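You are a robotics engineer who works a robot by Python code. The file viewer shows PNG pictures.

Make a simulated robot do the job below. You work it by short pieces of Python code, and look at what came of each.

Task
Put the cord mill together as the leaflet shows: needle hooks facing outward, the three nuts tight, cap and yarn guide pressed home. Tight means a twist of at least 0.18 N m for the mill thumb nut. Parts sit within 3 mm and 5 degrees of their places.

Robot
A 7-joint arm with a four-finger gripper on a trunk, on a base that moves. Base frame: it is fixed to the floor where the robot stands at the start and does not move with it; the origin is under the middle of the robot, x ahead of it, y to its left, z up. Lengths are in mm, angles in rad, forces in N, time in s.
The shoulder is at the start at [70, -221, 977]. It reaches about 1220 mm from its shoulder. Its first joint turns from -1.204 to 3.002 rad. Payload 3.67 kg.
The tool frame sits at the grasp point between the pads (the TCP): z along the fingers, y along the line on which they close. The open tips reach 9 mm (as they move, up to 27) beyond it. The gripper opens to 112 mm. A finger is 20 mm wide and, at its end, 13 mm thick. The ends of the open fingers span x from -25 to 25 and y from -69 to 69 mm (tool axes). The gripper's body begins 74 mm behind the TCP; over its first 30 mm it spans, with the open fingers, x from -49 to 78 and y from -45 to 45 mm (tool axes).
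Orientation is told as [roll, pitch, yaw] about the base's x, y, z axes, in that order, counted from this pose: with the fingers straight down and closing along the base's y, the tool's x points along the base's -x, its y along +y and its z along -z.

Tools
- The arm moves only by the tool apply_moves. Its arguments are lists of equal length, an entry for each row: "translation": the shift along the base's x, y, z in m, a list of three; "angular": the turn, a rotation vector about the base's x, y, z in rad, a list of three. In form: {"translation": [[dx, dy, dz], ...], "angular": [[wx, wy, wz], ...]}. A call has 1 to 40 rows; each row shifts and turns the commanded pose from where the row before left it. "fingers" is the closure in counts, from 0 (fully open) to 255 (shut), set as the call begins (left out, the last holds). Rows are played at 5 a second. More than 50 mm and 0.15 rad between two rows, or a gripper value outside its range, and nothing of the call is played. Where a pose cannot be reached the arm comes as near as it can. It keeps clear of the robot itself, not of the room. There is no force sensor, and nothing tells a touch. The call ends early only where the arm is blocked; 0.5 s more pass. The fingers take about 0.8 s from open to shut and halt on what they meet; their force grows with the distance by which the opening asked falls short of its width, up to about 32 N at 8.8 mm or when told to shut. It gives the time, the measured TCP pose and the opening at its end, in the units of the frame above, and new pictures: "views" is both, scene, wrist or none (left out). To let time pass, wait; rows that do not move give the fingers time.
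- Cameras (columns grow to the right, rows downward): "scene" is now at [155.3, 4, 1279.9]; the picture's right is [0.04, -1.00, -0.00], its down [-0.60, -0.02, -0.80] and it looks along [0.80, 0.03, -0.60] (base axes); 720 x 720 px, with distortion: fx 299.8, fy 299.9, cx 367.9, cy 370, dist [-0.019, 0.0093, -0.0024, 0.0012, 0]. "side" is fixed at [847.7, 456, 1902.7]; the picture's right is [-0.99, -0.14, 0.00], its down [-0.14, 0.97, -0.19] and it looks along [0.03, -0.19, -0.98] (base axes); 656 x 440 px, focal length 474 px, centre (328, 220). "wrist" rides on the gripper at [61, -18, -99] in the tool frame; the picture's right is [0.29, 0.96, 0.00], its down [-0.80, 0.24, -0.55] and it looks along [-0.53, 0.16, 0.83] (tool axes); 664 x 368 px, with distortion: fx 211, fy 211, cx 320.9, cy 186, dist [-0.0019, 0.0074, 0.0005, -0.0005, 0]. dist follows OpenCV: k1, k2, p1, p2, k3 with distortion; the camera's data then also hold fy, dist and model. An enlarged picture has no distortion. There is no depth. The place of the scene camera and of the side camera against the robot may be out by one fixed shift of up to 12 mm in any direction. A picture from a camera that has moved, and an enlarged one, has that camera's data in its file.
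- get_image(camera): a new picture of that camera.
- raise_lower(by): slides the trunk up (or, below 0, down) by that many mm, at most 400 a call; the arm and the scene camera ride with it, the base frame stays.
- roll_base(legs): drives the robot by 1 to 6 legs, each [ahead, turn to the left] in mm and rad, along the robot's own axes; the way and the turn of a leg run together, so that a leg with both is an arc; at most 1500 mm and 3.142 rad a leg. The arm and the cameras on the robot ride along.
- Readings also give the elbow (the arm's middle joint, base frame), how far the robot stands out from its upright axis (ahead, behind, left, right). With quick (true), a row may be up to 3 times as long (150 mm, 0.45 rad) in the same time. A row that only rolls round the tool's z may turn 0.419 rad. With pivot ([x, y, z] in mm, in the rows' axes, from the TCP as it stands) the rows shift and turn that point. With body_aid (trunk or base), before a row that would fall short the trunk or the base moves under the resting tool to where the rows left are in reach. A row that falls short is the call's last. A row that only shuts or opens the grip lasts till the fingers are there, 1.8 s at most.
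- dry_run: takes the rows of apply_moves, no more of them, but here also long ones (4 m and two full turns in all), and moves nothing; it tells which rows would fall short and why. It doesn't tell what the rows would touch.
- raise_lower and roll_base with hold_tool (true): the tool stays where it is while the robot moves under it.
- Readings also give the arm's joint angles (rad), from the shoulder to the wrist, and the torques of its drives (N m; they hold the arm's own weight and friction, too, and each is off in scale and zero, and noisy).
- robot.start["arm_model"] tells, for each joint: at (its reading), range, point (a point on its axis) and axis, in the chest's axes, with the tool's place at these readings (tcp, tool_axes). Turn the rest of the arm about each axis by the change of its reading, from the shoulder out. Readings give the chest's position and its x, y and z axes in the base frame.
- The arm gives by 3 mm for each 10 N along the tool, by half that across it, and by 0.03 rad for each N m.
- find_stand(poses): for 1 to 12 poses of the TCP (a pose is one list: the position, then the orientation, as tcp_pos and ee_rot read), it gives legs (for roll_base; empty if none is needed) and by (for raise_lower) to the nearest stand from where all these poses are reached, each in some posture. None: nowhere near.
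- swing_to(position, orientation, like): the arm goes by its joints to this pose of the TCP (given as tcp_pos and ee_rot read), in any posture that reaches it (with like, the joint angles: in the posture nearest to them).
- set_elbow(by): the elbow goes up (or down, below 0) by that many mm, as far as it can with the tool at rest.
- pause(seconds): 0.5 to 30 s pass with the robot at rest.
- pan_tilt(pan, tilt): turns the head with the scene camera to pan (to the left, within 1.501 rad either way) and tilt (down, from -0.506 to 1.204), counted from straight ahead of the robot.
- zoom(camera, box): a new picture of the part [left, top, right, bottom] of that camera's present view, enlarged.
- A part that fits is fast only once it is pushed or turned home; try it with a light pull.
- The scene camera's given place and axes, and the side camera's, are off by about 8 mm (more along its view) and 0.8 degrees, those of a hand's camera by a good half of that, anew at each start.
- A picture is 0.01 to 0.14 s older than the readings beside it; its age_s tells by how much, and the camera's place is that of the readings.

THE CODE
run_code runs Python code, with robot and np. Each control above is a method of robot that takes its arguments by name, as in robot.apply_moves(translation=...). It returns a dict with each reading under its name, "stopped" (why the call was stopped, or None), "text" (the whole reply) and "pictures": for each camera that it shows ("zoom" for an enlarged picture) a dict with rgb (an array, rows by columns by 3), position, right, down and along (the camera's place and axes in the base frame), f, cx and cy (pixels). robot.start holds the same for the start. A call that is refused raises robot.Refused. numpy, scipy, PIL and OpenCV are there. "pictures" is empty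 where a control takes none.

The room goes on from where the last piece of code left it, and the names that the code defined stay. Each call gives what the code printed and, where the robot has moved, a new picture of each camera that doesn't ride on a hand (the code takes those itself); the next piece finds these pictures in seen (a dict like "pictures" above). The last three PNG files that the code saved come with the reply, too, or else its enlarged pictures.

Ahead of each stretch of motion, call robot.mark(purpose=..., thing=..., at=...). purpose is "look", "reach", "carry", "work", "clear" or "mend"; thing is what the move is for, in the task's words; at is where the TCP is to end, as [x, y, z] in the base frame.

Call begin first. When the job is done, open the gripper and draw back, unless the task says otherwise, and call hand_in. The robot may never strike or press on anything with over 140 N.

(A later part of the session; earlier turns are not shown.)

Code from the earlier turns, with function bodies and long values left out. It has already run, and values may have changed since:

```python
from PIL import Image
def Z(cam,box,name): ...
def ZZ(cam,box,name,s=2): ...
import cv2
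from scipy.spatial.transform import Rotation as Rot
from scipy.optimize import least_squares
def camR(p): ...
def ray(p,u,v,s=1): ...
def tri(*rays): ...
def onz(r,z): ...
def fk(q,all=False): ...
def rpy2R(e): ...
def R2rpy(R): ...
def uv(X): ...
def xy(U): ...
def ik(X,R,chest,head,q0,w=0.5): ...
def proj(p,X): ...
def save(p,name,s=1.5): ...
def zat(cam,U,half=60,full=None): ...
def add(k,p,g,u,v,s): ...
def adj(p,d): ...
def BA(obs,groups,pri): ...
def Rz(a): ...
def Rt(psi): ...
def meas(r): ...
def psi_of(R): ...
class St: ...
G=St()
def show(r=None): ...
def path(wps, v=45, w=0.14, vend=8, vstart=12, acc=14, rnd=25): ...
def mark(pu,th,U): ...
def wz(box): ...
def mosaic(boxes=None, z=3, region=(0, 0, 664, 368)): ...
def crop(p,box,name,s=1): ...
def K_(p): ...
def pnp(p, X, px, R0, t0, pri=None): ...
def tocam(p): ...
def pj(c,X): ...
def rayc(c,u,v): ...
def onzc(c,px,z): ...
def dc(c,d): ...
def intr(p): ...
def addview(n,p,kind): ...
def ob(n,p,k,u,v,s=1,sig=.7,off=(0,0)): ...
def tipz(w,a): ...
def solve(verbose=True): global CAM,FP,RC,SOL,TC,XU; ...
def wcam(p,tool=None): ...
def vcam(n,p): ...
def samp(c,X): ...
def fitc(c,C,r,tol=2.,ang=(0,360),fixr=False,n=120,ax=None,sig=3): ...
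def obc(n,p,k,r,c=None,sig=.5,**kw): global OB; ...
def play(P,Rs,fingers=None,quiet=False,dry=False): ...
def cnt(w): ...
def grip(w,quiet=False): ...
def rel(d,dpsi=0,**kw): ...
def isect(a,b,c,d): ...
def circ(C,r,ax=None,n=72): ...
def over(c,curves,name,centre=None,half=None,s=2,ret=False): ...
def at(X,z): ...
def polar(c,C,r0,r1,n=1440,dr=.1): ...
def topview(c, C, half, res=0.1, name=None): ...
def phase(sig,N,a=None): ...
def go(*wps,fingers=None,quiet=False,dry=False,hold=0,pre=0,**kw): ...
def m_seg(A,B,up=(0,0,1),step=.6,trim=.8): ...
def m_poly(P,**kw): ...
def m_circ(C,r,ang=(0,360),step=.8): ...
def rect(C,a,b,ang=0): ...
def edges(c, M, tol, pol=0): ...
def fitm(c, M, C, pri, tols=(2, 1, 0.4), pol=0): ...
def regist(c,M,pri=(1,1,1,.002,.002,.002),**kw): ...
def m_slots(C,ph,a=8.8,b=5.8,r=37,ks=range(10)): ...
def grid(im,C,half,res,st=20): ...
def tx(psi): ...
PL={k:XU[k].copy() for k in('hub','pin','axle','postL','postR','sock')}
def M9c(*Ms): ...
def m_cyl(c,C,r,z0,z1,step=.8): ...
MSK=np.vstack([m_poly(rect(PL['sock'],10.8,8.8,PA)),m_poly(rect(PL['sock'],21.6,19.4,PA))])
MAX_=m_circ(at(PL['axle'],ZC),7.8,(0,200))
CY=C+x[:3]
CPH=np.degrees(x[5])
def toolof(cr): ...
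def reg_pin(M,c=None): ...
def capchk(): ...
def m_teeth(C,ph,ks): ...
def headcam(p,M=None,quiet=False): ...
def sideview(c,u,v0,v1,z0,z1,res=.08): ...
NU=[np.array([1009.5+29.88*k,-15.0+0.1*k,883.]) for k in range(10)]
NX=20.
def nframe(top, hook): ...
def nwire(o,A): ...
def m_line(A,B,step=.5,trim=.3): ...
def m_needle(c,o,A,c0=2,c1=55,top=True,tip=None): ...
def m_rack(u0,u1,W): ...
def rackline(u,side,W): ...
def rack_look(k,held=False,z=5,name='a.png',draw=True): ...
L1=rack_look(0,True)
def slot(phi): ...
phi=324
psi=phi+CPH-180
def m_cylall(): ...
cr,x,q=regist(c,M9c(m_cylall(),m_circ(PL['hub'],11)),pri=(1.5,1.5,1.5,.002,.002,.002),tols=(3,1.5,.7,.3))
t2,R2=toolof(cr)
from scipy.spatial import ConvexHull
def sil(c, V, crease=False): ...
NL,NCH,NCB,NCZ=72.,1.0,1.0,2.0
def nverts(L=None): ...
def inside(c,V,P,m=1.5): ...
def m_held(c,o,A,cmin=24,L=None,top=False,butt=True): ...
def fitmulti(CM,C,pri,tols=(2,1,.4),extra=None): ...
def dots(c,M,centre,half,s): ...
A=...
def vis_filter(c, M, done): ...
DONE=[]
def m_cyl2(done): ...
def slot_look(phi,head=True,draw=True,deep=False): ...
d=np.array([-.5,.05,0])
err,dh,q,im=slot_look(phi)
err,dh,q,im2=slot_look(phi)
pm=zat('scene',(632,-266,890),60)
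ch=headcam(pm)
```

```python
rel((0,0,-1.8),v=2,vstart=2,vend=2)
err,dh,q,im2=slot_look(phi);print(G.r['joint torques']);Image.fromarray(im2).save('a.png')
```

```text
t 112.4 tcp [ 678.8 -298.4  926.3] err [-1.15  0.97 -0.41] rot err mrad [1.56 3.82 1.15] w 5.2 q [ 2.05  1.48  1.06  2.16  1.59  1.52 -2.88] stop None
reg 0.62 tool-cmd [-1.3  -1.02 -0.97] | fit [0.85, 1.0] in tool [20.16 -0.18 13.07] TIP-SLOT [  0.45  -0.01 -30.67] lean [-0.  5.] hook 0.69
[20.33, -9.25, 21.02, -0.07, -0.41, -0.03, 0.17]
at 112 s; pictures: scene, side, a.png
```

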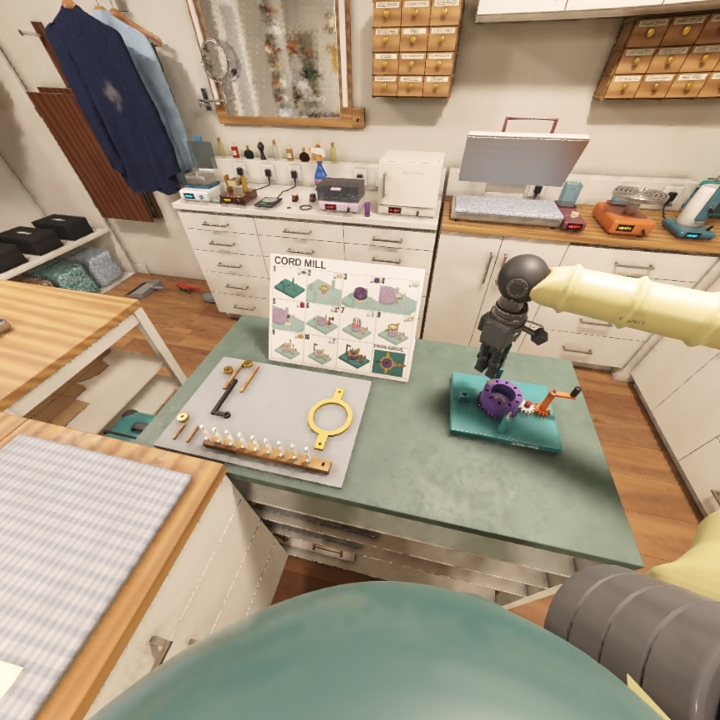

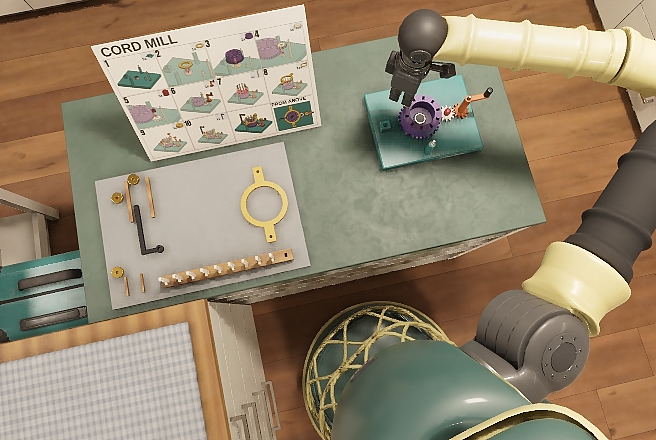

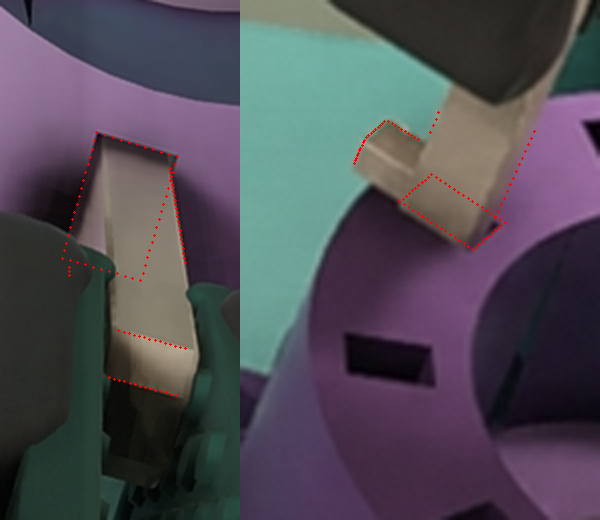

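```python
G.off_rack=np.array([-1.2,0,-2.5]);G.off_slot=np.array([-1.0,-1.1,-2.8])
def leave_needle(phi):
    mark('clear','needle',G.p);grip(11.5,True);DONE.append(phi)
def fetch_needle(k):
    psi=-90;T=at(NU[k]-NX*tx(psi),914.5)-G.off_rack
    mark('reach','needle %d'%(k+1),at(T,896));p0=G.p.copy()
    go((at(p0,968),G.psi),(at(T,962),psi),(T,psi),rnd=22,vend=4,vstart=8,acc=10,quiet=True)
    L=rack_look(k);e=L['e'];assert L['q']>.45 and abs(e[0]-NX)<4 and abs(e[1])<3.5,'look again'
    G.off_rack=np.r_[(L['t']-G.p)[:2],-2.5]
    dz=.5*(e[2]+meas(G.r)[0][2]-883)-12.5
    d=L['R']@np.array([e[0]-NX,e[1]+.25,0]);d[2]=0
    go((G.p+d+(0,0,-3),psi),(G.p+d+(0,0,-dz),psi),v=9,vstart=3,vend=3,rnd=1.5,quiet=True)
    L2=rack_look(k,True);assert abs(L2['e'][1]+.25)<1.4,'off centre'
    grip(0);assert 4<G.r['grip_width']<6.5
    G.ne=np.array([L2['e'][0]+.3,-.3,12.6]);G.nA=np.c_[(-1,0,0),(0,-1,0),(0,0,1)].astype(float)
    return L['im']
def carry_needle(k,phi):
    psi=(phi-180)+CPH;T=at(slot(phi)-G.ne[0]*tx(psi),CY[2]+NL+12.7+4.5)-G.off_slot
    mark('carry','needle %d'%(k+1),at(T,926));p0=G.p.copy()
    go((at(p0,940),G.psi),(at(p0,1014),G.psi),(at(T,1016),psi),(T,psi),rnd=35,vend=4,vstart=5,acc=10)
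def seat_needle(phi):
    ims=[];psi=G.psi
    for it in range(3):
        err,dh,q,im=slot_look(phi);ims.append(im);Image.fromarray(np.hstack(ims)).save('b.png')
        assert q>.55 and np.linalg.norm(err[:2])<5 and err[2]>-.5 and abs(dh)<2.5,'bad fit'
        if it==0: G.off_slot=.5*G.off_slot+.5*(G.last['t']-G.p)
        d=np.r_[-err[:2],0]
        if np.linalg.norm(d)<.85 and err[2]<6: break
        h=max(err[2]-1.8,0);go((G.p+d+(0,0,-.7*h),psi),(G.p+d+(0,0,-h),psi),v=4,vstart=3,vend=2,rnd=1,quiet=True)
    else: raise RuntimeError('does not settle')
    d*=.85;p0=G.p.copy();z0=p0[2]-err[2]
    zs=[max(err[2]-1.5,.3),0,-2.5,-6,-12,-20,-27,-30,-31.2]
    if err[2]>3.5: zs=[err[2]-1.5,1.2]+zs[1:]
    play([at(p0+d,z0+z) for z in zs],[G.R]*len(zs),quiet=True)
    err,dh,q,im=slot_look(phi);ims.append(im);Image.fromarray(np.hstack(ims)).save('b.png');print(G.r['joint torques'])
    assert err[2]<-29.3,'not seated'
leave_needle(324)
im=fetch_needle(1);Image.fromarray(im).save('a.png')
carry_needle(1,288);seat_needle(288)
```

```text
rack reg [-0.65 -0.24  0.99  0.33  0.08  0.53] 0.68 tool-cmd [-0.58 -1.46 -1.81] | needle [ 0.09 -0.23 -0.  ] [4.56 2.59 7.37] 0.99 in tool [18.73  0.55 32.22]
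rack reg [ 0.04 -0.83  0.24  0.09 -0.09  0.56] 0.64 tool-cmd [-0.22 -0.83 -1.53] | needle [-0.15  0.34  0.  ] [7.53 4.55 2.12] 1.0 in tool [20.09  0.35 12.28]
t 122.5 tcp [1039.47    4.43  895.4 ] err [-0.3  -1.94 -1.39] rot err mrad [-1.  -0.   1.7] w 5.3 q [1.96 0.49 1.1  2.35 1.63 1.14 2.29] stop None
t 129.4 tcp [ 649.42 -320.73  961.3 ] err [-1.04 -1.01 -2.15] rot err mrad [5.1  3.74 4.47] w 5.3 q [ 2.05  1.51  1.15  2.11  1.62  1.61 -2.33] stop None
reg 0.65 tool-cmd [-0.79 -2.33 -1.73] | fit [0.86, 0.71] in tool [19.66  0.04 14.86] TIP-SLOT [ 0.45 -0.95  3.59] lean [-1. 11.] hook 0.06
reg 0.66 tool-cmd [-1.46 -3.05 -2.5 ] | fit [0.92, 0.68] in tool [19.68 -0.01 14.83] TIP-SLOT [-0.63 -0.7   1.07] lean [-0. 11.] hook 0.32
reg 0.66 tool-cmd [-1.73 -2.9  -1.92] | fit [0.91, 0.72] in tool [19.68 -0.01 14.81] TIP-SLOT [-0.28  0.05  1.64] lean [-0. 10.] hook 0.42
reg 0.61 tool-cmd [-0.68 -2.93 -1.79] | fit [0.95, 0.96] in tool [20.   -0.19 13.64] TIP-SLOT [  0.85  -0.59 -30.09] lean [2. 1.] hook 0.73
[21.28, -8.77, 23.6, 0.48, -0.49, -0.47, 0.38]
at 133 s; pictures: scene, side, a.png
```

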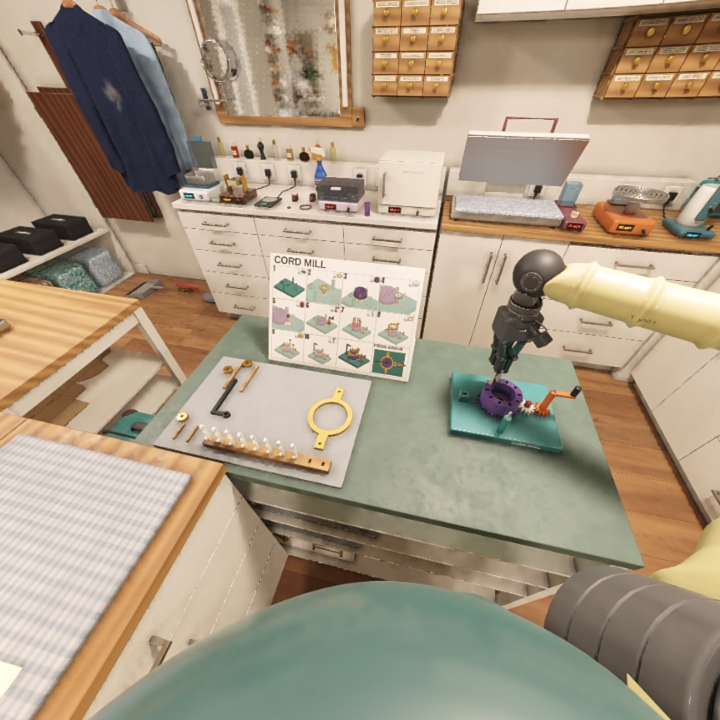

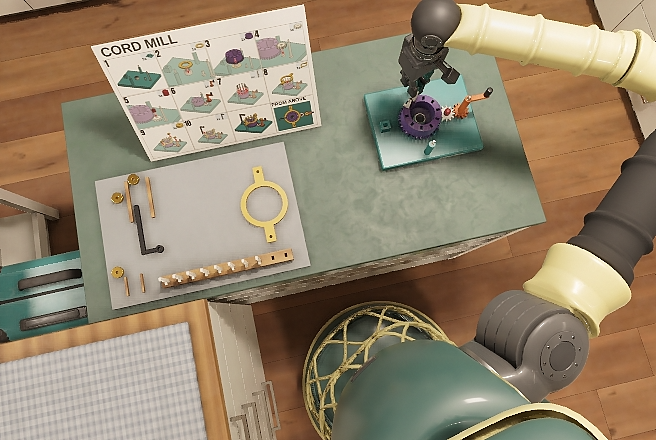

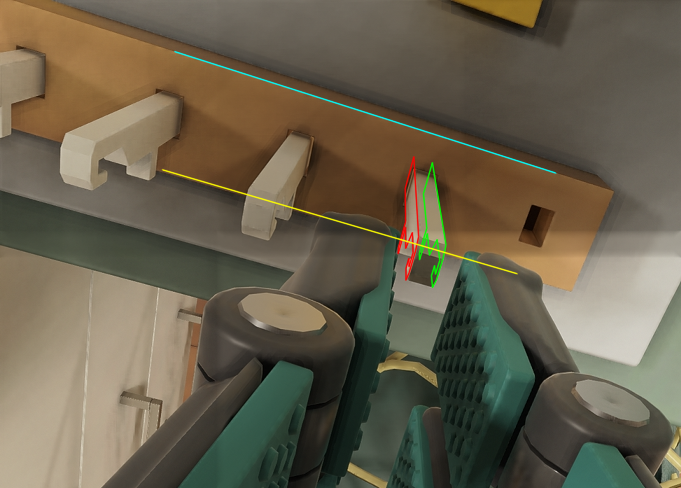

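```python
im=Image.open('b.png');print(im.size);im.resize((im.width*2//3,im.height*2//3)).save('c.png')
pm=zat('scene',(632,-266,890),60);ch=headcam(pm);over(ch,[],'a.png',slot(306)+(0,0,15),(80,70),5)
```

```text
(2400, 520)
headreg [-0.17  0.07 -0.1  -0.31  0.35  0.27] 0.78 moved [-0.87 -0.32 -1.  ]
at 133 s; pictures: c.png, a.png
```

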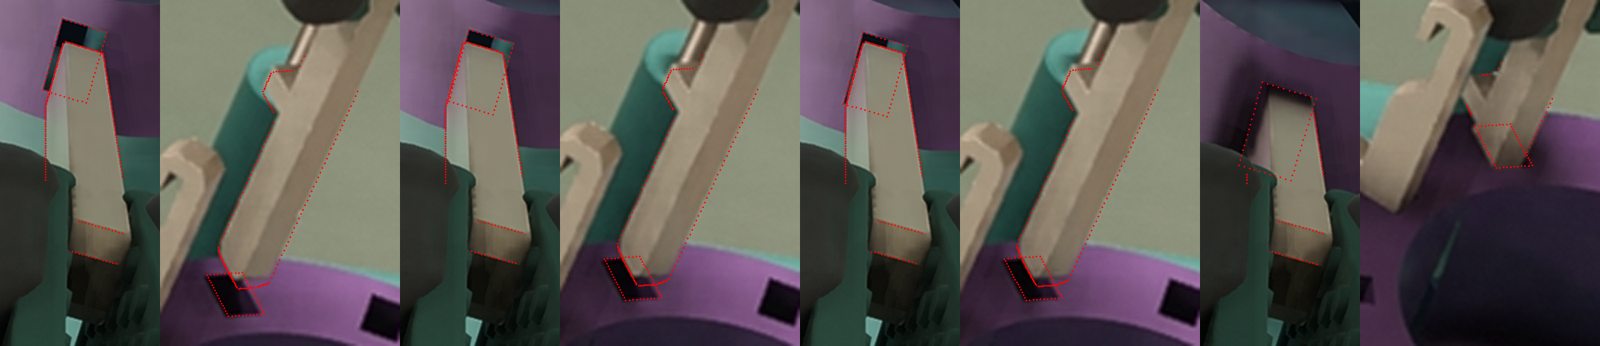

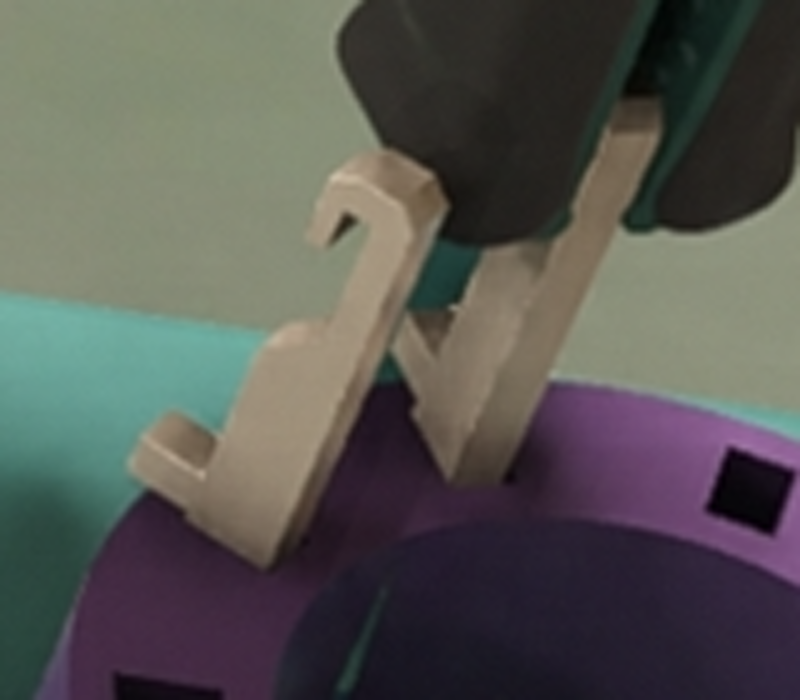

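```python
def slot_look(phi,head=True,draw=True,deep=False):
    M=mosaic(z=5,region=(225,20,455,165));c=wcam(M)
    dn=DONE+[phi]
    cr,x,q=regist(c,vis_filter(c,m_cyl2(dn),DONE),pri=(2,2,2,.002,.002,.002),tols=(3.5,1.5,.7,.3));t2,R2=toolof(cr)
    o=t2+R2@G.ne;A=R2@G.nA;cams=[(cr,True)];SP=rect(slot(phi),8.8,5.8,phi+CPH)
    pm=zat('scene',(632,-266,890),60);ch=headcam(pm,None,True);ch,xh,qh=regist(ch,vis_filter(ch,M9c(m_slots(CY,CPH,r=37.1,ks=[k for k in range(10) if 36*k not in dn]),MSK,m_circ(CY,45,(20,160))),DONE),tols=(1,.4),pri=(.5,.5,.5,.001,.001,.001));cams.append((ch,False))
    def mods(o,A):
        r=[]
        for cc,top in cams:
            m=m_held(cc,o,A,top=top,butt=not top,cmin=(18 if top else 27));m=m[m[:,2]>CY[2]+.3]
            if not top:
                m=m[~inside(cc,SP,m[:,:3],4)];m=vis_filter(cc,m,[p for p in DONE if (slot(p)-slot(phi))[:2]@(cc['t']-slot(phi))[:2]>0])
            if len(m)>3: r.append((cc,m))
        return r
    for it in range(2):
        tip=o+A[:,2]*NL;y,q2=fitmulti(mods(o,A),tip,(1,1,.5,.012,.012,.005),tols=(1.5,.9,.5) if it==0 else (.5,.3))
        Rx=Rot.from_rotvec(y[3:]).as_matrix();o=Rx@(o-tip)+tip+y[:3];A=Rx@A
    G.ne=R2.T@(o-t2);G.nA=R2.T@A;err=o+A[:,2]*NL-slot(phi);dh=(np.degrees(np.arctan2(A[1,0],A[0,0]))-phi-CPH+180)%360-180
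    print('reg',q,'tool-cmd',t2-G.p,'| fit',q2,'in tool',G.ne,'TIP-SLOT',err,'lean',(A[:2,2]*1e3).round(0),'hook',round(dh,2))
    ms=mods(o,A);S=m_poly(SP,step=.5,trim=0)
    im=np.hstack([dots(cr,np.vstack([ms[0][1][:,:3],S[:,:3]]),o+A[:,2]*30,(50,100),2),dots(ch,np.vstack([ms[-1][1][:,:3],S[:,:3]]),o+A[:,2]*(50 if err[2]>-10 else 28),(30,50),4)])
    G.last=dict(cr=cr,o=o,A=A,t=t2,R=R2)
    return err,dh,q2[0],im
def seat_needle(phi):
    ims=[];psi=G.psi
    for it in range(3):
        err,dh,q,im=slot_look(phi);ims.append(im);Image.fromarray(np.hstack(ims)).save('b.png')
        assert q>.55 and np.linalg.norm(err[:2])<5 and err[2]>-.5 and abs(dh)<2.5,'bad fit'
        if it==0: G.off_slot=.5*G.off_slot+.5*(G.last['t']-G.p)
        d=np.r_[-err[:2],0]
        if np.linalg.norm(d)<(1.1 if it else .9) and err[2]<7: break
        h=max(err[2]-2,0);go((G.p+d+(0,0,-.7*h),psi),(G.p+d+(0,0,-h),psi),v=4,vstart=3,vend=2,rnd=1,quiet=True)
    else: raise RuntimeError('does not settle')
    d*=.85;p0=G.p.copy();z0=p0[2]-err[2]
    zs=[max(err[2]-1.,.3),0,-2.5,-6,-12,-20,-27,-30,-31.5]
    if err[2]>3.5: zs=[err[2]-1.5,1.2]+zs[1:]
    play([at(p0+d,z0+z) for z in zs],[G.R]*len(zs),quiet=True)
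    err,dh,q,im=slot_look(phi);ims.append(im);Image.fromarray(np.hstack(ims)).save('b.png');print(G.r['joint torques'])
    assert err[2]<-29.3,'not seated'
leave_needle(288)
im=fetch_needle(2)
carry_needle(2,252);seat_needle(252)
```

```text
rack reg [-0.    0.11  0.74 -0.02 -0.12  0.46] 0.67 tool-cmd [-2.32 -2.45 -0.84] | needle [ 0.1  -0.34 -0.  ] [3.72 0.33 9.42] 0.99 in tool [19.39 -1.94 33.13]
rack reg [-0.69  0.4  -0.84 -0.29  0.09 -0.26] 0.74 tool-cmd [-1.08 -2.15 -1.23] | needle [-0.2   0.32  0.  ] [8.81 3.21 2.1 ] 1.0 in tool [19.61  1.38 11.74]
Traceback (most recent call last):
  File "code65", line 41, in <module>
    im=fetch_needle(2)
  File "code63", line 13, in fetch_needle
    L2=rack_look(k,True);assert abs(L2['e'][1]+.25)<1.4,'off centre'
                                ^^^^^^^^^^^^^^^^^^^^^^^
AssertionError: off centre
at 141 s; pictures: scene, side, 437_zoom.png, 438_zoom.png, 439_zoom.png
```

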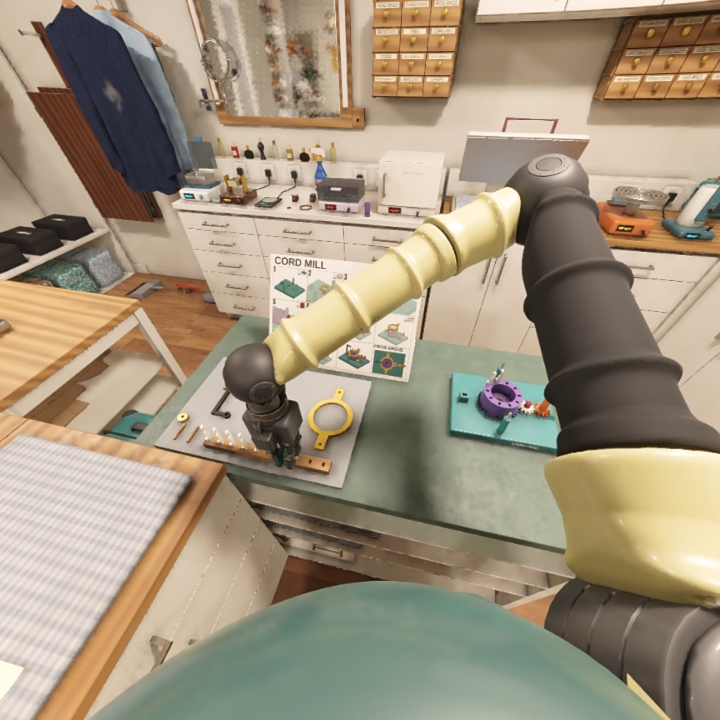

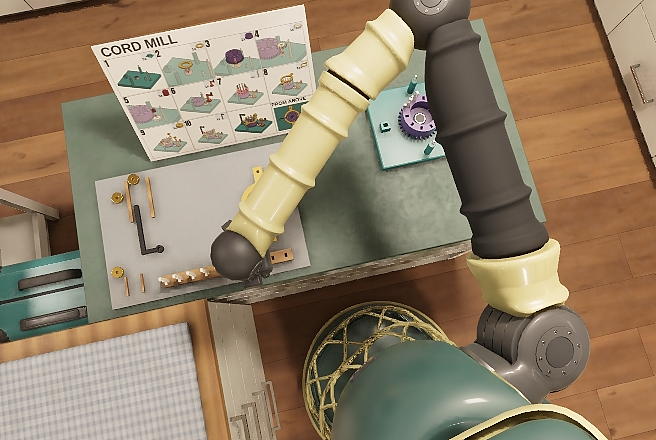

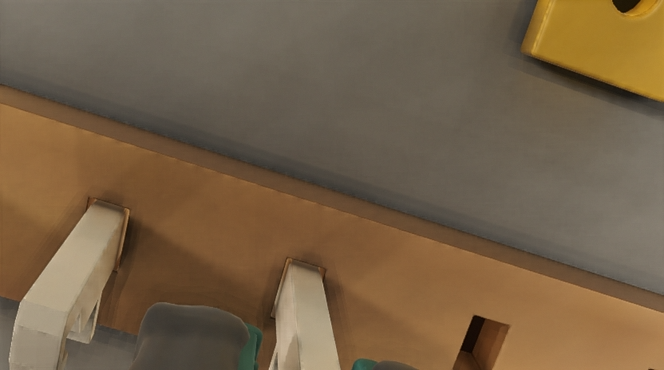

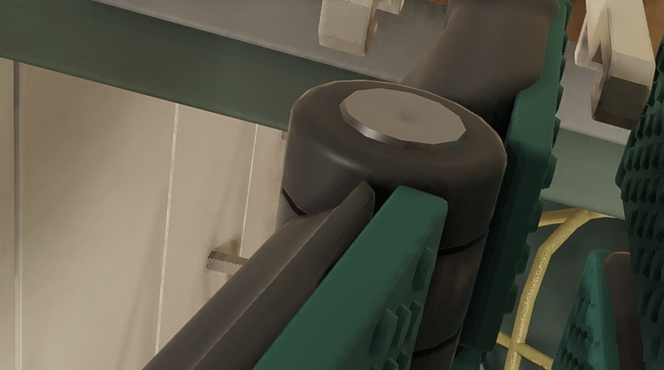

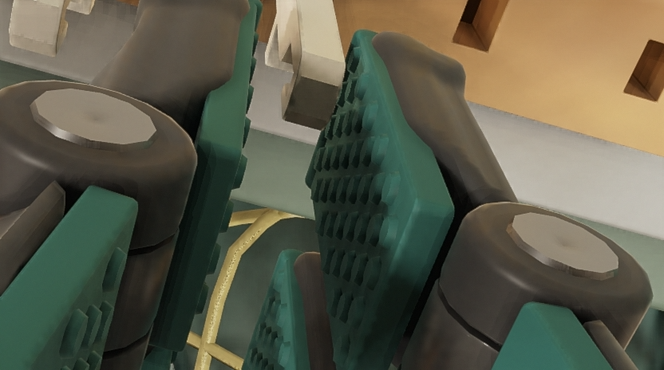

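```python
def finish_pick(k):
    L2=rack_look(k,True);Image.fromarray(L2['im']).save('a.png');ey=L2['e'][1]+.1
    if abs(ey)>1.2:
        d=L2['R']@np.array([0,.8*ey,0]);d[2]=0;play([G.p+d],[G.R],quiet=True)
        L2=rack_look(k,True);assert abs(L2['e'][1]+.1)<1.3,'off centre'
    grip(0);assert 4<G.r['grip_width']<6.5
    G.ne=np.array([L2['e'][0]+.3,-.25,12.7]);G.nA=np.c_[(-1,0,0),(0,-1,0),(0,0,1)].astype(float)
G.off_rack=np.array([-.9,-1.3,-2.])
def fetch_needle(k):
    psi=-90;T=at(NU[k]-NX*tx(psi),914.5)-G.off_rack
    mark('reach','needle %d'%(k+1),at(T,896));p0=G.p.copy()
    go((at(p0,968),G.psi),(at(T,962),psi),(T,psi),rnd=22,vend=4,vstart=8,acc=10,quiet=True)
    L=rack_look(k);e=L['e'];Image.fromarray(L['im']).save('a.png');assert L['q']>.45 and abs(e[0]-NX)<4 and abs(e[1])<3.5,'look again'
    dev=L['t']-G.p-G.off_rack;dev[2]=0;G.off_rack+=.3*dev
    dz=.5*(e[2]+meas(G.r)[0][2]-883)-12.5
    d=L['R']@np.array([e[0]-NX,e[1]+.1,0])+.45*dev;d[2]=0
    go((G.p+d+(0,0,-3),psi),(G.p+d+(0,0,-dz),psi),v=9,vstart=3,vend=3,rnd=1.5,quiet=True)
    finish_pick(k)
finish_pick(2)
carry_needle(2,252);seat_needle(252)
```

```text
rack reg [-0.7   0.4  -0.92 -0.22  0.03 -0.29] 0.71 tool-cmd [-1.08 -2.15 -1.15] | needle [-0.22  0.33  0.  ] [8.98 3.34 2.18] 1.0 in tool [19.6   1.39 11.82]
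rack reg [-0.56  0.29 -0.89 -0.1   0.02 -0.02] 0.68 tool-cmd [-1.37 -1.65 -0.89] | needle [-0.19  0.31  0.  ] [8.4  3.06 2.08] 1.0 in tool [20.12 -0.12 12.08]
t 142.0 tcp [1070.06    4.86  895.5 ] err [-0.28 -2.41 -0.48] rot err mrad [1.   3.   0.71] w 5.4 q [1.88 0.47 1.18 2.29 1.63 1.21 2.29] stop None
t 148.0 tcp [ 614.7  -321.11  962.7 ] err [-0.12 -2.16 -0.22] rot err mrad [-0.    3.16 -4.22] w 5.4 q [ 2.01  1.58  1.21  2.1   1.6   1.64 -1.76] stop None
reg 0.62 tool-cmd [-0.35 -3.59 -1.07] | fit [0.82, 0.77] in tool [20.23 -0.32 13.62] TIP-SLOT [ 0.46 -1.76  4.83] lean [2. 3.] hook -0.6
reg 0.63 tool-cmd [-0.29 -3.97 -0.29] | fit [0.86, 0.78] in tool [19.89 -0.08 14.7 ] TIP-SLOT [ 0.44 -0.37  1.77] lean [6. 8.] hook 0.05
reg 0.39 tool-cmd [ 0.01 -3.64 -0.46] | fit [0.81, 0.38] in tool [19.94 -0.16 14.48] TIP-SLOT [ -0.21   0.6  -31.51] lean [ 2. 10.] hook 0.65
[18.65, -9.76, 24.65, 2.64, -0.12, -0.15, 0.26]
at 151 s; pictures: scene, side, a.png, b.png
```

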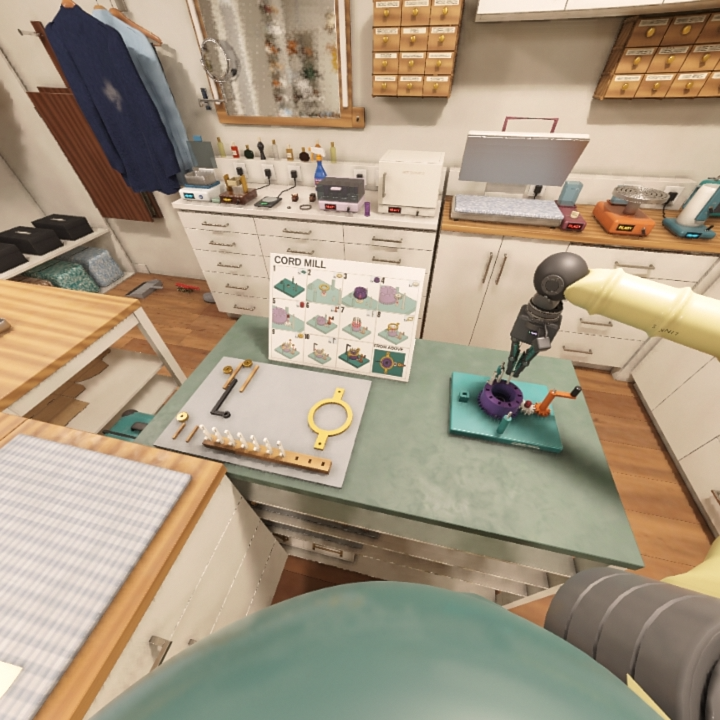

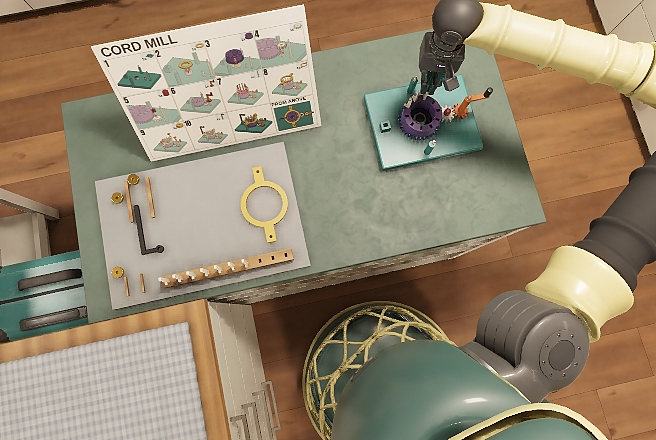

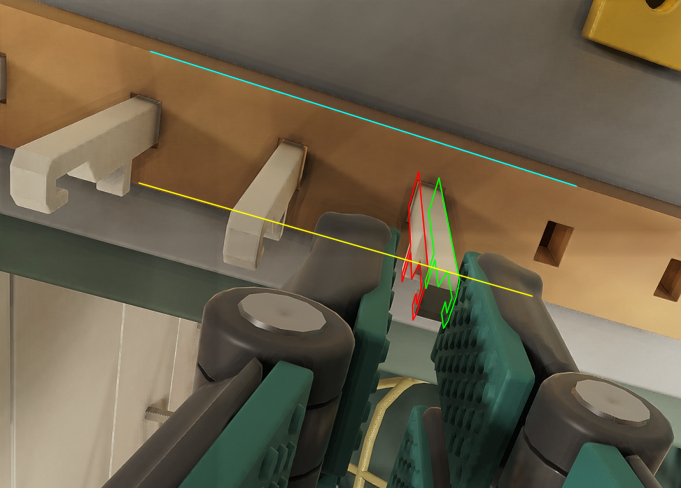

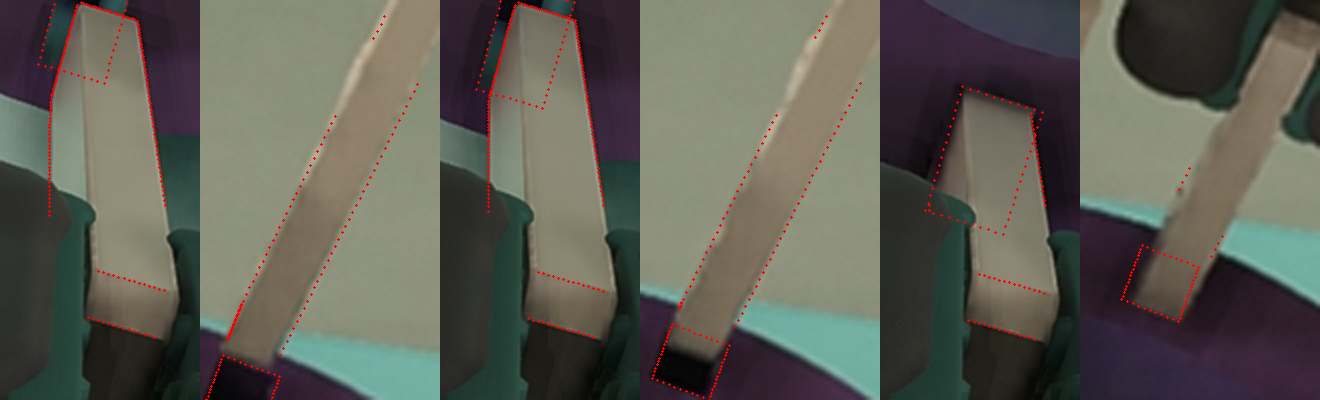

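```python
_sl=slot_look
def slot_look(phi):
    # keep the needle's height in the hand from drifting between looks
    dz=.6*(12.9-G.ne[2]);ray_=(G.ne-TC)/(G.ne-TC)[2];G.ne=G.ne+dz*ray_
    return _sl(phi)
for k,prev,phi in ((3,252,216),(4,216,180)):
    leave_needle(prev);fetch_needle(k);carry_needle(k,phi);seat_needle(phi)
pm=zat('scene',(632,-266,890),60);ch=headcam(pm);over(ch,[],'a.png',CY+(0,0,15),(130,110),3)
```

```text
rack reg [ 0.42 -0.66  2.01 -0.24 -0.25  2.05] 0.71 tool-cmd [-0.13 -1.09 -1.69] | needle [ 0.35 -0.49 -0.  ] [-4.49 -1.21  5.56] 0.88 in tool [20.71  0.33 31.81]
rack reg [-0.5  -0.15  2.01 -0.31 -0.03  1.93] 0.69 tool-cmd [-0.61 -1.28 -1.49] | needle [0.08 0.48 0.  ] [7.75 6.24 2.53] 1.0 in tool [18.93  0.08 11.7 ]
t 158.9 tcp [1099.06    4.49  896.7 ] err [-0.9 -1.5  0.5] rot err mrad [-0.   2.   0.7] w 5.3 q [1.81 0.44 1.25 2.23 1.62 1.27 2.28] stop None
t 163.9 tcp [ 588.18 -297.22  959.9 ] err [ 1.32 -0.95 -2.42] rot err mrad [ 1.4  -0.23  0.1 ] w 5.3 q [ 1.95  1.66  1.27  2.15  1.59  1.66 -1.16] stop None
reg 0.6 tool-cmd [ 0.46 -2.58 -2.62] | fit [0.89, 0.52] in tool [19.52 -0.44 13.82] TIP-SLOT [1.41 0.45 2.54] lean [ 3. -1.] hook -0.03
reg 0.59 tool-cmd [ 0.18 -2.36 -1.59] | fit [0.81, 0.61] in tool [19.41 -0.34 14.15] TIP-SLOT [-0.27  0.1   2.69] lean [ 3. -1.] hook 0.36
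reg 0.45 tool-cmd [ 0.29 -2.4  -0.03] | fit [0.87, 0.95] in tool [19.49 -0.32 13.87] TIP-SLOT [  0.22   0.51 -29.74] lean [5. 6.] hook 0.41
[14.3, -6.93, 20.38, 2.86, -0.04, 0.28, 0.12]
rack reg [ 0.45 -0.71  2.37 -0.56 -0.57  4.03] 0.71 tool-cmd [-0.48 -0.19 -3.73] | needle [ 0.55 -0.66 -0.  ] [-2.76 -2.24  6.2 ] 0.7 in tool [21.69 -0.43 29.78]
rack reg [ 0.79 -0.03  2.33 -0.3  -0.27  1.39] 0.7 tool-cmd [-1.83 -1.25 -3.07] | needle [0.09 0.44 0.  ] [7.8  3.27 2.43] 0.82 in tool [18.34 -0.85 11.97]
t 173.9 tcp [1128.81    3.83  897.3 ] err [-1.29 -1.58 -0.76] rot err mrad [1.  2.  1.7] w 5.3 q [1.77 0.4  1.31 2.16 1.62 1.32 2.26] stop None
t 178.7 tcp [ 576.05 -263.97  959.8 ] err [-0.28 -0.83 -2.99] rot err mrad [ 0.98 -4.    1.42] w 5.3 q [ 1.92  1.73  1.32  2.23  1.58  1.67 -0.52] stop None
reg 0.61 tool-cmd [-0.11 -2.2  -4.15] | fit [0.76, 0.98] in tool [18.52 -0.38 15.33] TIP-SLOT [ 0.57  1.35 -0.06] lean [9. 7.] hook 0.2
reg 0.61 tool-cmd [ 0.72 -3.34 -3.32] | fit [0.75, 0.98] in tool [18.49 -0.35 15.38] TIP-SLOT [ 0.85 -1.18  0.73] lean [10.  7.] hook 0.4
reg 0.62 tool-cmd [ 0.31 -2.89 -2.92] | fit [0.79, 0.94] in tool [18.46 -0.31 15.49] TIP-SLOT [-0.3   0.46  1.04] lean [11.  7.] hook 0.47
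reg 0.46 tool-cmd [ 1.02 -3.31 -1.71] | fit [0.85, 0.98] in tool [18.5  -0.2  15.33] TIP-SLOT [  0.38  -0.06 -30.23] lean [ 8. 13.] hook 0.27
[11.68, -6.62, 22.88, 2.24, -0.06, 0.08, 0.36]
headreg [-0.24 -0.22 -0.34 -0.12 -0.1   0.01] 0.85 moved [-0.63  0.02  4.8 ]
at 183 s; pictures: scene, side, b.png, a.png
```

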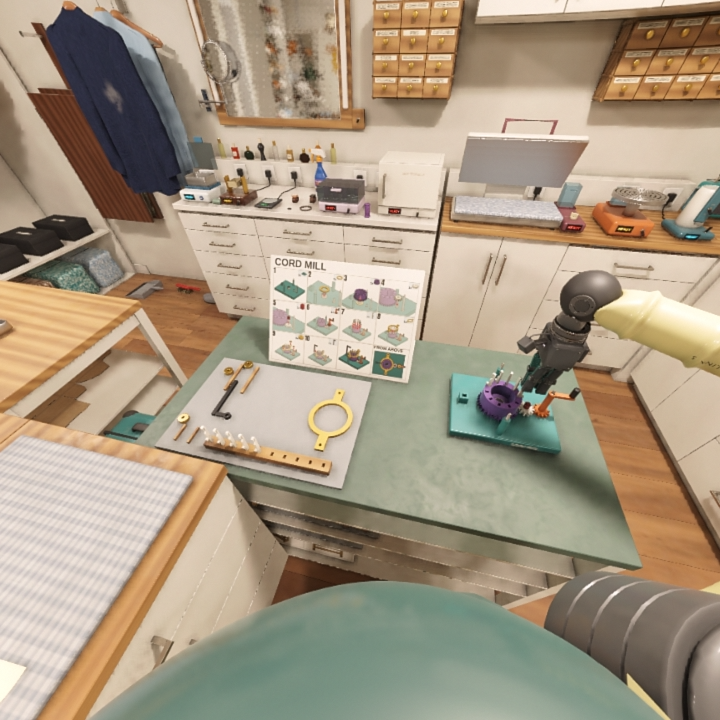

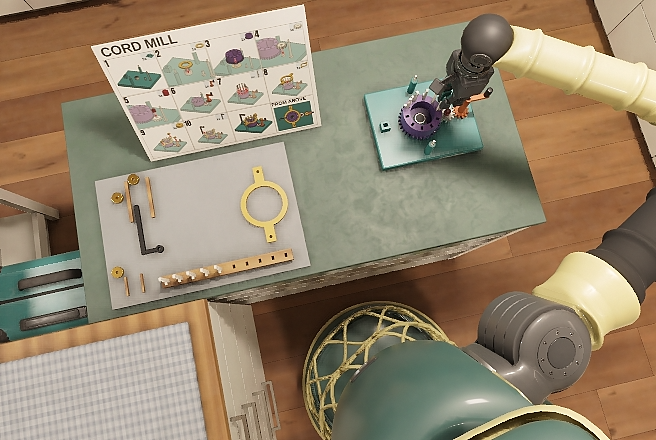

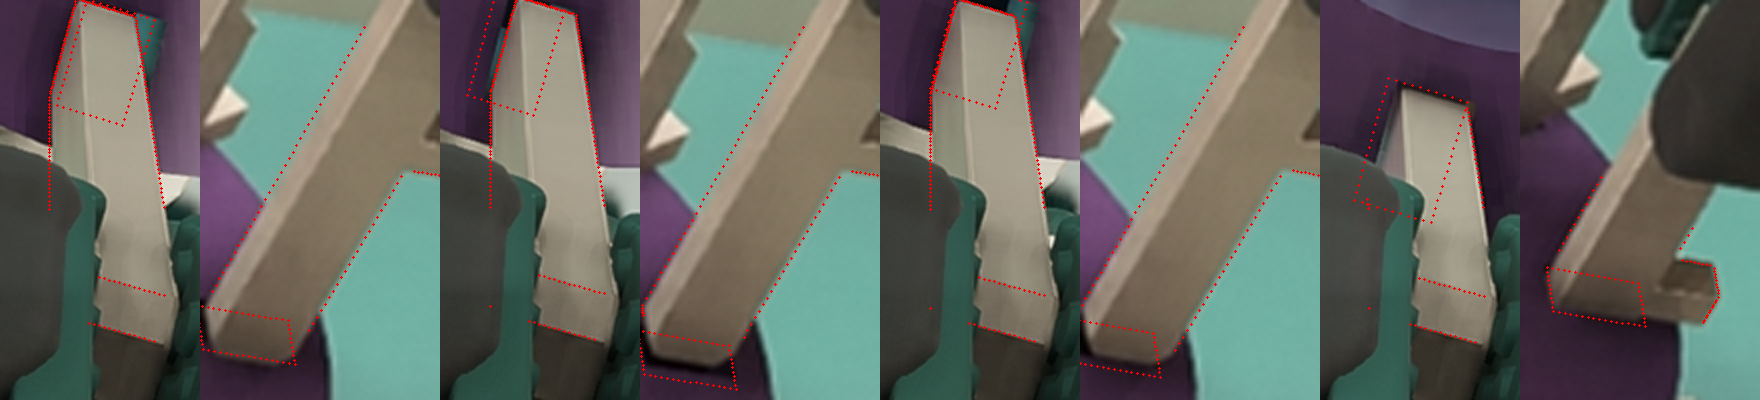

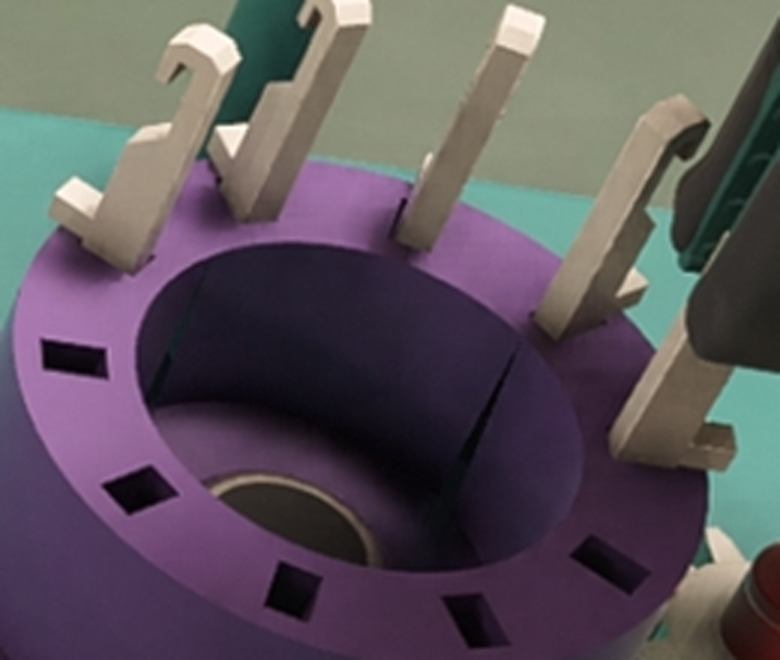

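```python
def cyl_turn(c,done,hide):
    M=vis_filter(c,M9c(m_slots(CY,CPH,r=37.1,ks=[k for k in range(10) if 36*k not in done])),hide)
    x,q=fitm(c,M,CY,(.15,.15,.01,1e-4,1e-4,.1),tols=(2,1,.5,.3));return np.degrees(x[5]),x[:2],q
print('head',cyl_turn(ch,DONE+[180],DONE+[180]))
cr=G.last['cr'];print('wrist',cyl_turn(cr,DONE+[180],DONE),psi_of(G.last['R']),psi_of(meas(G.r)[1]))
over(cr,[np.vstack([r_,r_[:1]]) for r_ in [rect(slot(36*k),8.8,5.8,36*k+CPH) for k in range(10)]]+[circ(CY,29),circ(CY,45),circ(PL['hub'],11)],'a.png',s=1)
```

```text
head (np.float64(1.1702485930313151), array([-0.18, -0.12]), 1.0)
wrist (np.float64(1.1136745649311588), array([-0.03, -0.06]), 0.4) -0.27906422956789734 -0.22387445840043377
at 183 s; pictures: a.png
```

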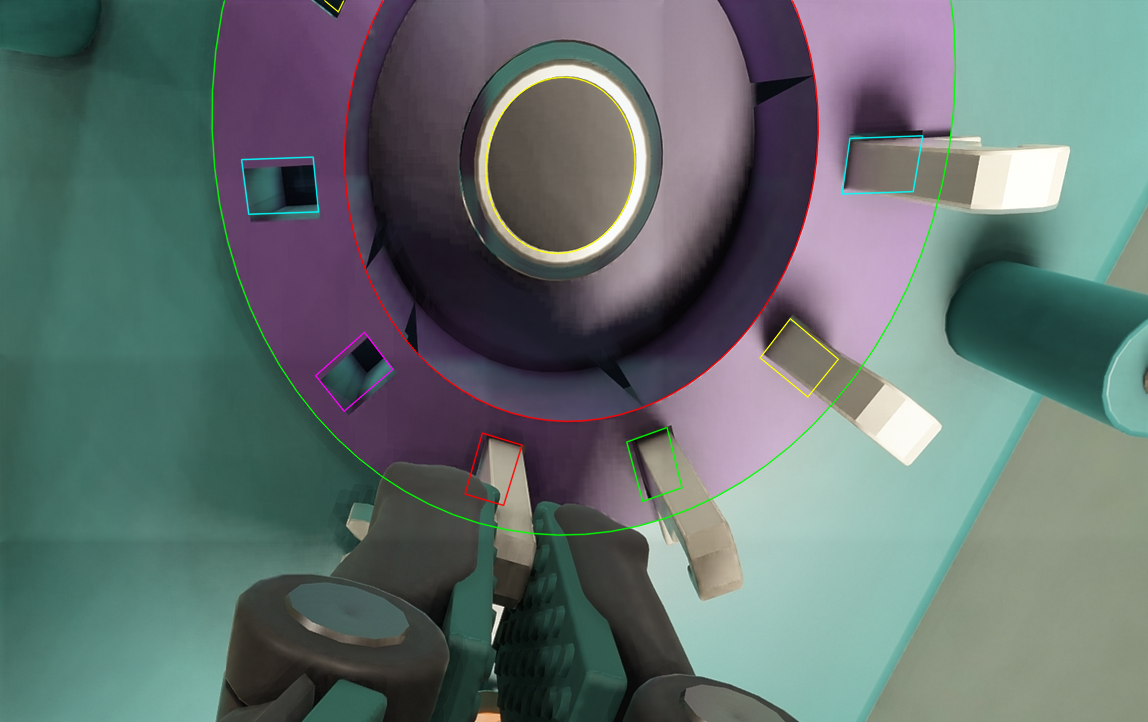

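```python
CPH+=1.15
def slot_look(phi):
    global CPH
    dz=.5*(13.6-G.ne[2]);G.ne=G.ne+dz*(G.ne-TC)/(G.ne-TC)[2]
    M=mosaic(z=5,region=(225,20,455,165));c=wcam(M);dn=DONE+[phi]
    MC=M9c(m_circ(CY,29),m_circ(CY,45),m_circ(PL['hub'],11,step=.4))
    cr,x,q=regist(c,vis_filter(c,MC,DONE),pri=(2,2,2,.002,.002,.0005),tols=(3.5,1.5,.7,.3));t2,R2=toolof(cr)
    o=t2+R2@G.ne;A=R2@G.nA
    pm=zat('scene',(632,-266,890),60);ch=headcam(pm,None,True);ch,xh,qh=regist(ch,vis_filter(ch,M9c(MSK,MAX_,m_circ(CY,45,(20,160)),m_circ(CY,29)),DONE),tols=(1,.4),pri=(.5,.5,.5,.001,.001,.001))
    dd=[]
    for cc in(cr,ch):
        S=vis_filter(cc,M9c(m_slots(CY,CPH,r=37.1,ks=[k for k in range(10) if 36*k not in DONE])),DONE);S=S[~inside(cc,o+nverts()[0]@A.T,S[:,:3],4 if cc is cr else 2)]
        u_=pj(cc,S[:,:3]);S=S[(u_>8).all(1)&(u_<np.array(cc['rgb'].shape[1::-1])-8).all(1)]
        if len(S)>12:
            y,qq=fitm(cc,S,CY,(.1,.1,.01,1e-4,1e-4,.05),tols=(1.2,.6,.3));dd.append((round(float(np.degrees(y[5])),2),qq,len(S)))
    good=[d_[0] for d_ in dd if d_[1]>.55]
    if good: CPH+=float(np.mean(good))
    cams=[(cr,True),(ch,False)];SP=rect(slot(phi),8.8,5.8,phi+CPH)
    def mods(o,A):
        r=[]
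        for cc,top in cams:
            m=m_held(cc,o,A,top=top,butt=not top,cmin=(18 if top else 27));m=m[m[:,2]>CY[2]+.3]
            if not top:
                m=m[~inside(cc,SP,m[:,:3],4)];m=vis_filter(cc,m,[p for p in DONE if (slot(p)-slot(phi))[:2]@(cc['t']-slot(phi))[:2]>0])
            if len(m)>3: r.append((cc,m))
        return r
    for it in range(2):
        tip=o+A[:,2]*NL;y,q2=fitmulti(mods(o,A),tip,(1,1,.6,.012,.012,.005),tols=(1.5,.9,.5) if it==0 else (.5,.3))
        Rx=Rot.from_rotvec(y[3:]).as_matrix();o=Rx@(o-tip)+tip+y[:3];A=Rx@A
    G.ne=R2.T@(o-t2);G.nA=R2.T@A;err=o+A[:,2]*NL-slot(phi);dh=(np.degrees(np.arctan2(A[1,0],A[0,0]))-phi-CPH+180)%360-180
    print('reg',q,'turn',dd,'off',t2-G.p,'| fit',q2,G.ne,'TIP-SLOT',err,'lean',(A[:2,2]*1e3).round(0),'hook',round(dh,1))
    ms=mods(o,A);S=m_poly(SP,step=.5,trim=0)
    im=np.hstack([dots(cr,np.vstack([ms[0][1][:,:3],S[:,:3]]),o+A[:,2]*(48 if err[2]>-10 else 28),(45,75),2),dots(ch,np.vstack([ms[-1][1][:,:3],S[:,:3]]),o+A[:,2]*(54 if err[2]>-10 else 28),(30,50),3)])
    G.last=dict(cr=cr,ch=ch,o=o,A=A,t=t2,R=R2)
    return err,dh,q2[0],im
def seat_needle(phi):
    ims=[];psi=G.psi
    for it in range(3):
        err,dh,q,im=slot_look(phi);ims.append(im);Image.fromarray(np.hstack(ims)).save('b.png')
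        assert q>.55 and np.linalg.norm(err[:2])<5 and err[2]>-.5 and abs(dh)<3,'bad fit'
        if it==0: G.off_slot=.6*G.off_slot+.4*(G.last['t']-G.p)
        d=np.r_[-err[:2],0]
        if np.linalg.norm(d)<(1.1 if it else .9) and err[2]<8: break
        d*=.8;h=max(err[2]-2.2,0);go((G.p+d+(0,0,-.7*h),psi),(G.p+d+(0,0,-h),psi),v=4,vstart=3,vend=2,rnd=1,quiet=True)
    else: raise RuntimeError('does not settle')
    d*=.75;p0=G.p.copy();z0=p0[2]-err[2]
    zs=[max(err[2]-1.,.3),0,-2.5,-6,-12,-20,-27,-30,-31.5]
    if err[2]>3.5: zs=[err[2]-2,1.5]+zs[1:]
    play([at(p0+d,z0+z) for z in zs],[G.R]*len(zs),quiet=True)
    err,dh,q,im=slot_look(phi);ims.append(im);Image.fromarray(np.hstack(ims)).save('b.png');print(G.r['joint torques'][:4])
    assert err[2]<-29.3,'not seated'
def carry_needle(k,phi):
    psi=(phi-180)+CPH;T=at(slot(phi)-G.ne[0]*tx(psi),CY[2]+NL+14+5)-G.off_slot
    mark('carry','needle %d'%(k+1),at(T,926));p0=G.p.copy();G.ne=G.ne+(-.3,0,1)
    go((at(p0,940),G.psi),(at(p0,1016),G.psi),(at(T,1018),psi),(T,psi),rnd=35,vend=4,vstart=5,acc=10,quiet=True)
def fetch_needle(k):
    psi=-90;T=at(NU[k]-NX*tx(psi),914.5)-G.off_rack
    mark('reach','needle %d'%(k+1),at(T,896));p0=G.p.copy()
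    go((at(p0,968),G.psi),(at(T,962),psi),(T,psi),rnd=22,vend=4,vstart=8,acc=10,quiet=True)
    L=rack_look(k);e=L['e'];Image.fromarray(L['im']).save('a.png');assert L['q']>.45 and abs(e[0]-NX)<4 and abs(e[1])<3.5,'look again'
    dev=L['t']-G.p-G.off_rack;dev[2]=0;G.off_rack+=.3*dev
    dz=meas(G.r)[0][2]-883-12.5
    d=L['R']@np.array([e[0]-NX-.8,e[1]+.1,0])+.45*dev;d[2]=0
    go((G.p+d+(0,0,-3),psi),(G.p+d+(0,0,-dz),psi),v=9,vstart=3,vend=3,rnd=1.5,quiet=True)
    finish_pick(k)
for k,prev,phi in ((5,180,144),(6,144,108)):
    leave_needle(prev);fetch_needle(k);carry_needle(k,phi);seat_needle(phi)
over(G.last['ch'],[],'a.png',CY+(0,0,15),(130,110),2.5)
```

```text
rack reg [ 0.37 -0.74  2.53 -0.37 -0.33  1.75] 0.81 tool-cmd [-0.08 -1.59 -3.7 ] | needle [ 0.55 -0.84 -0.  ] [-1.39 -1.18  4.87] 0.71 in tool [20.27  0.01 29.73]
rack reg [ 0.41 -0.69  1.79 -0.4  -0.1   1.69] 0.7 tool-cmd [ 0.58 -1.43 -5.47] | needle [0.04 0.46 0.  ] [8.27 5.28 2.35] 0.97 in tool [19.29  1.32  8.17]
rack reg [ 0.09 -0.36  1.96 -0.3  -0.24  1.97] 0.68 tool-cmd [-0.56 -1.86 -5.03] | needle [0.04 0.38 0.  ] [7.67 3.43 2.19] 0.97 in tool [18.95 -0.95  8.61]
t 190.9 tcp [1158.67    5.17  895.3 ] err [ 0.16 -1.48 -1.4 ] rot err mrad [ 3.   -1.99  3.7 ] w 5.2 q [1.72 0.36 1.34 2.1  1.61 1.34 2.25] stop None
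reg 0.68 turn [(0.35, 0.5, 90), (2.04, 1.0, 165)] off [ 0.55 -1.44 -2.89] | fit [0.81, 0.84] [19.   -0.38 12.96] TIP-SLOT [0.95 2.37 6.21] lean [-5. -1.] hook -1.7
reg 0.69 turn [(-0.04, 1.0, 89), (-0.01, 1.0, 165)] off [ 1.27 -2.21 -3.36] | fit [0.81, 0.82] [18.9  -0.1  13.26] TIP-SLOT [ 0.74 -0.08  1.41] lean [-4.  4.] hook -1.3
reg 0.48 turn [(1.59, 0.91, 80), (1.56, 1.0, 148)] off [-0.09 -3.   -2.57] | fit [0.93, 0.98] [19.09 -0.21 12.75] TIP-SLOT [ -0.12   0.11 -30.15] lean [-1.  5.] hook -2.9
[9.95, -6.77, 20.02, 3.75]
rack reg [ 0.41  0.12  3.93 -0.32 -0.24  2.03] 0.75 tool-cmd [-1.01  0.35 -4.91] | needle [ 0.5  -0.87 -0.  ] [ 1.71 -2.16  5.9 ] 0.7 in tool [22.45 -0.99 28.52]
rack reg [ 0.26 -0.54  2.41 -0.4  -0.35  1.91] 0.67 tool-cmd [-0.67 -0.87 -4.89] | needle [-0.07  0.38  0.  ] [8.97 2.74 2.26] 0.97 in tool [18.93  0.53  8.55]
t 205.3 tcp [1189.19    4.02  893.9 ] err [-0.69 -1.73 -2.6 ] rot err mrad [ 3.  -2.   2.7] w 5.1 q [1.7  0.31 1.37 2.03 1.61 1.37 2.24] stop None
reg 0.58 turn [(-0.07, 1.0, 89), (0.04, 1.0, 133)] off [ 1.37 -2.14 -4.55] | fit [0.76, 0.59] [18.77 -0.42 12.28] TIP-SLOT [ 1.05 -0.15  5.27] lean [-4. -8.] hook 0.1
reg 0.57 turn [(-0.07, 1.0, 88), (0.1, 1.0, 127)] off [ 1.59 -1.71 -4.55] | fit [0.72, 0.66] [18.69 -0.33 12.56] TIP-SLOT [0.4  0.45 1.92] lean [-3. -8.] hook 0.1
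reg 0.49 turn [(1.65, 0.96, 73), (1.74, 1.0, 108)] off [ 0.74 -2.57 -4.06] | fit [0.89, 0.55] [18.68 -0.11 12.55] TIP-SLOT [  0.46  -0.22 -31.03] lean [ 2. -6.] hook -1.6
[11.69, -6.27, 21.6, 2.12]
at 213 s; pictures: scene, side, b.png, a.png
```

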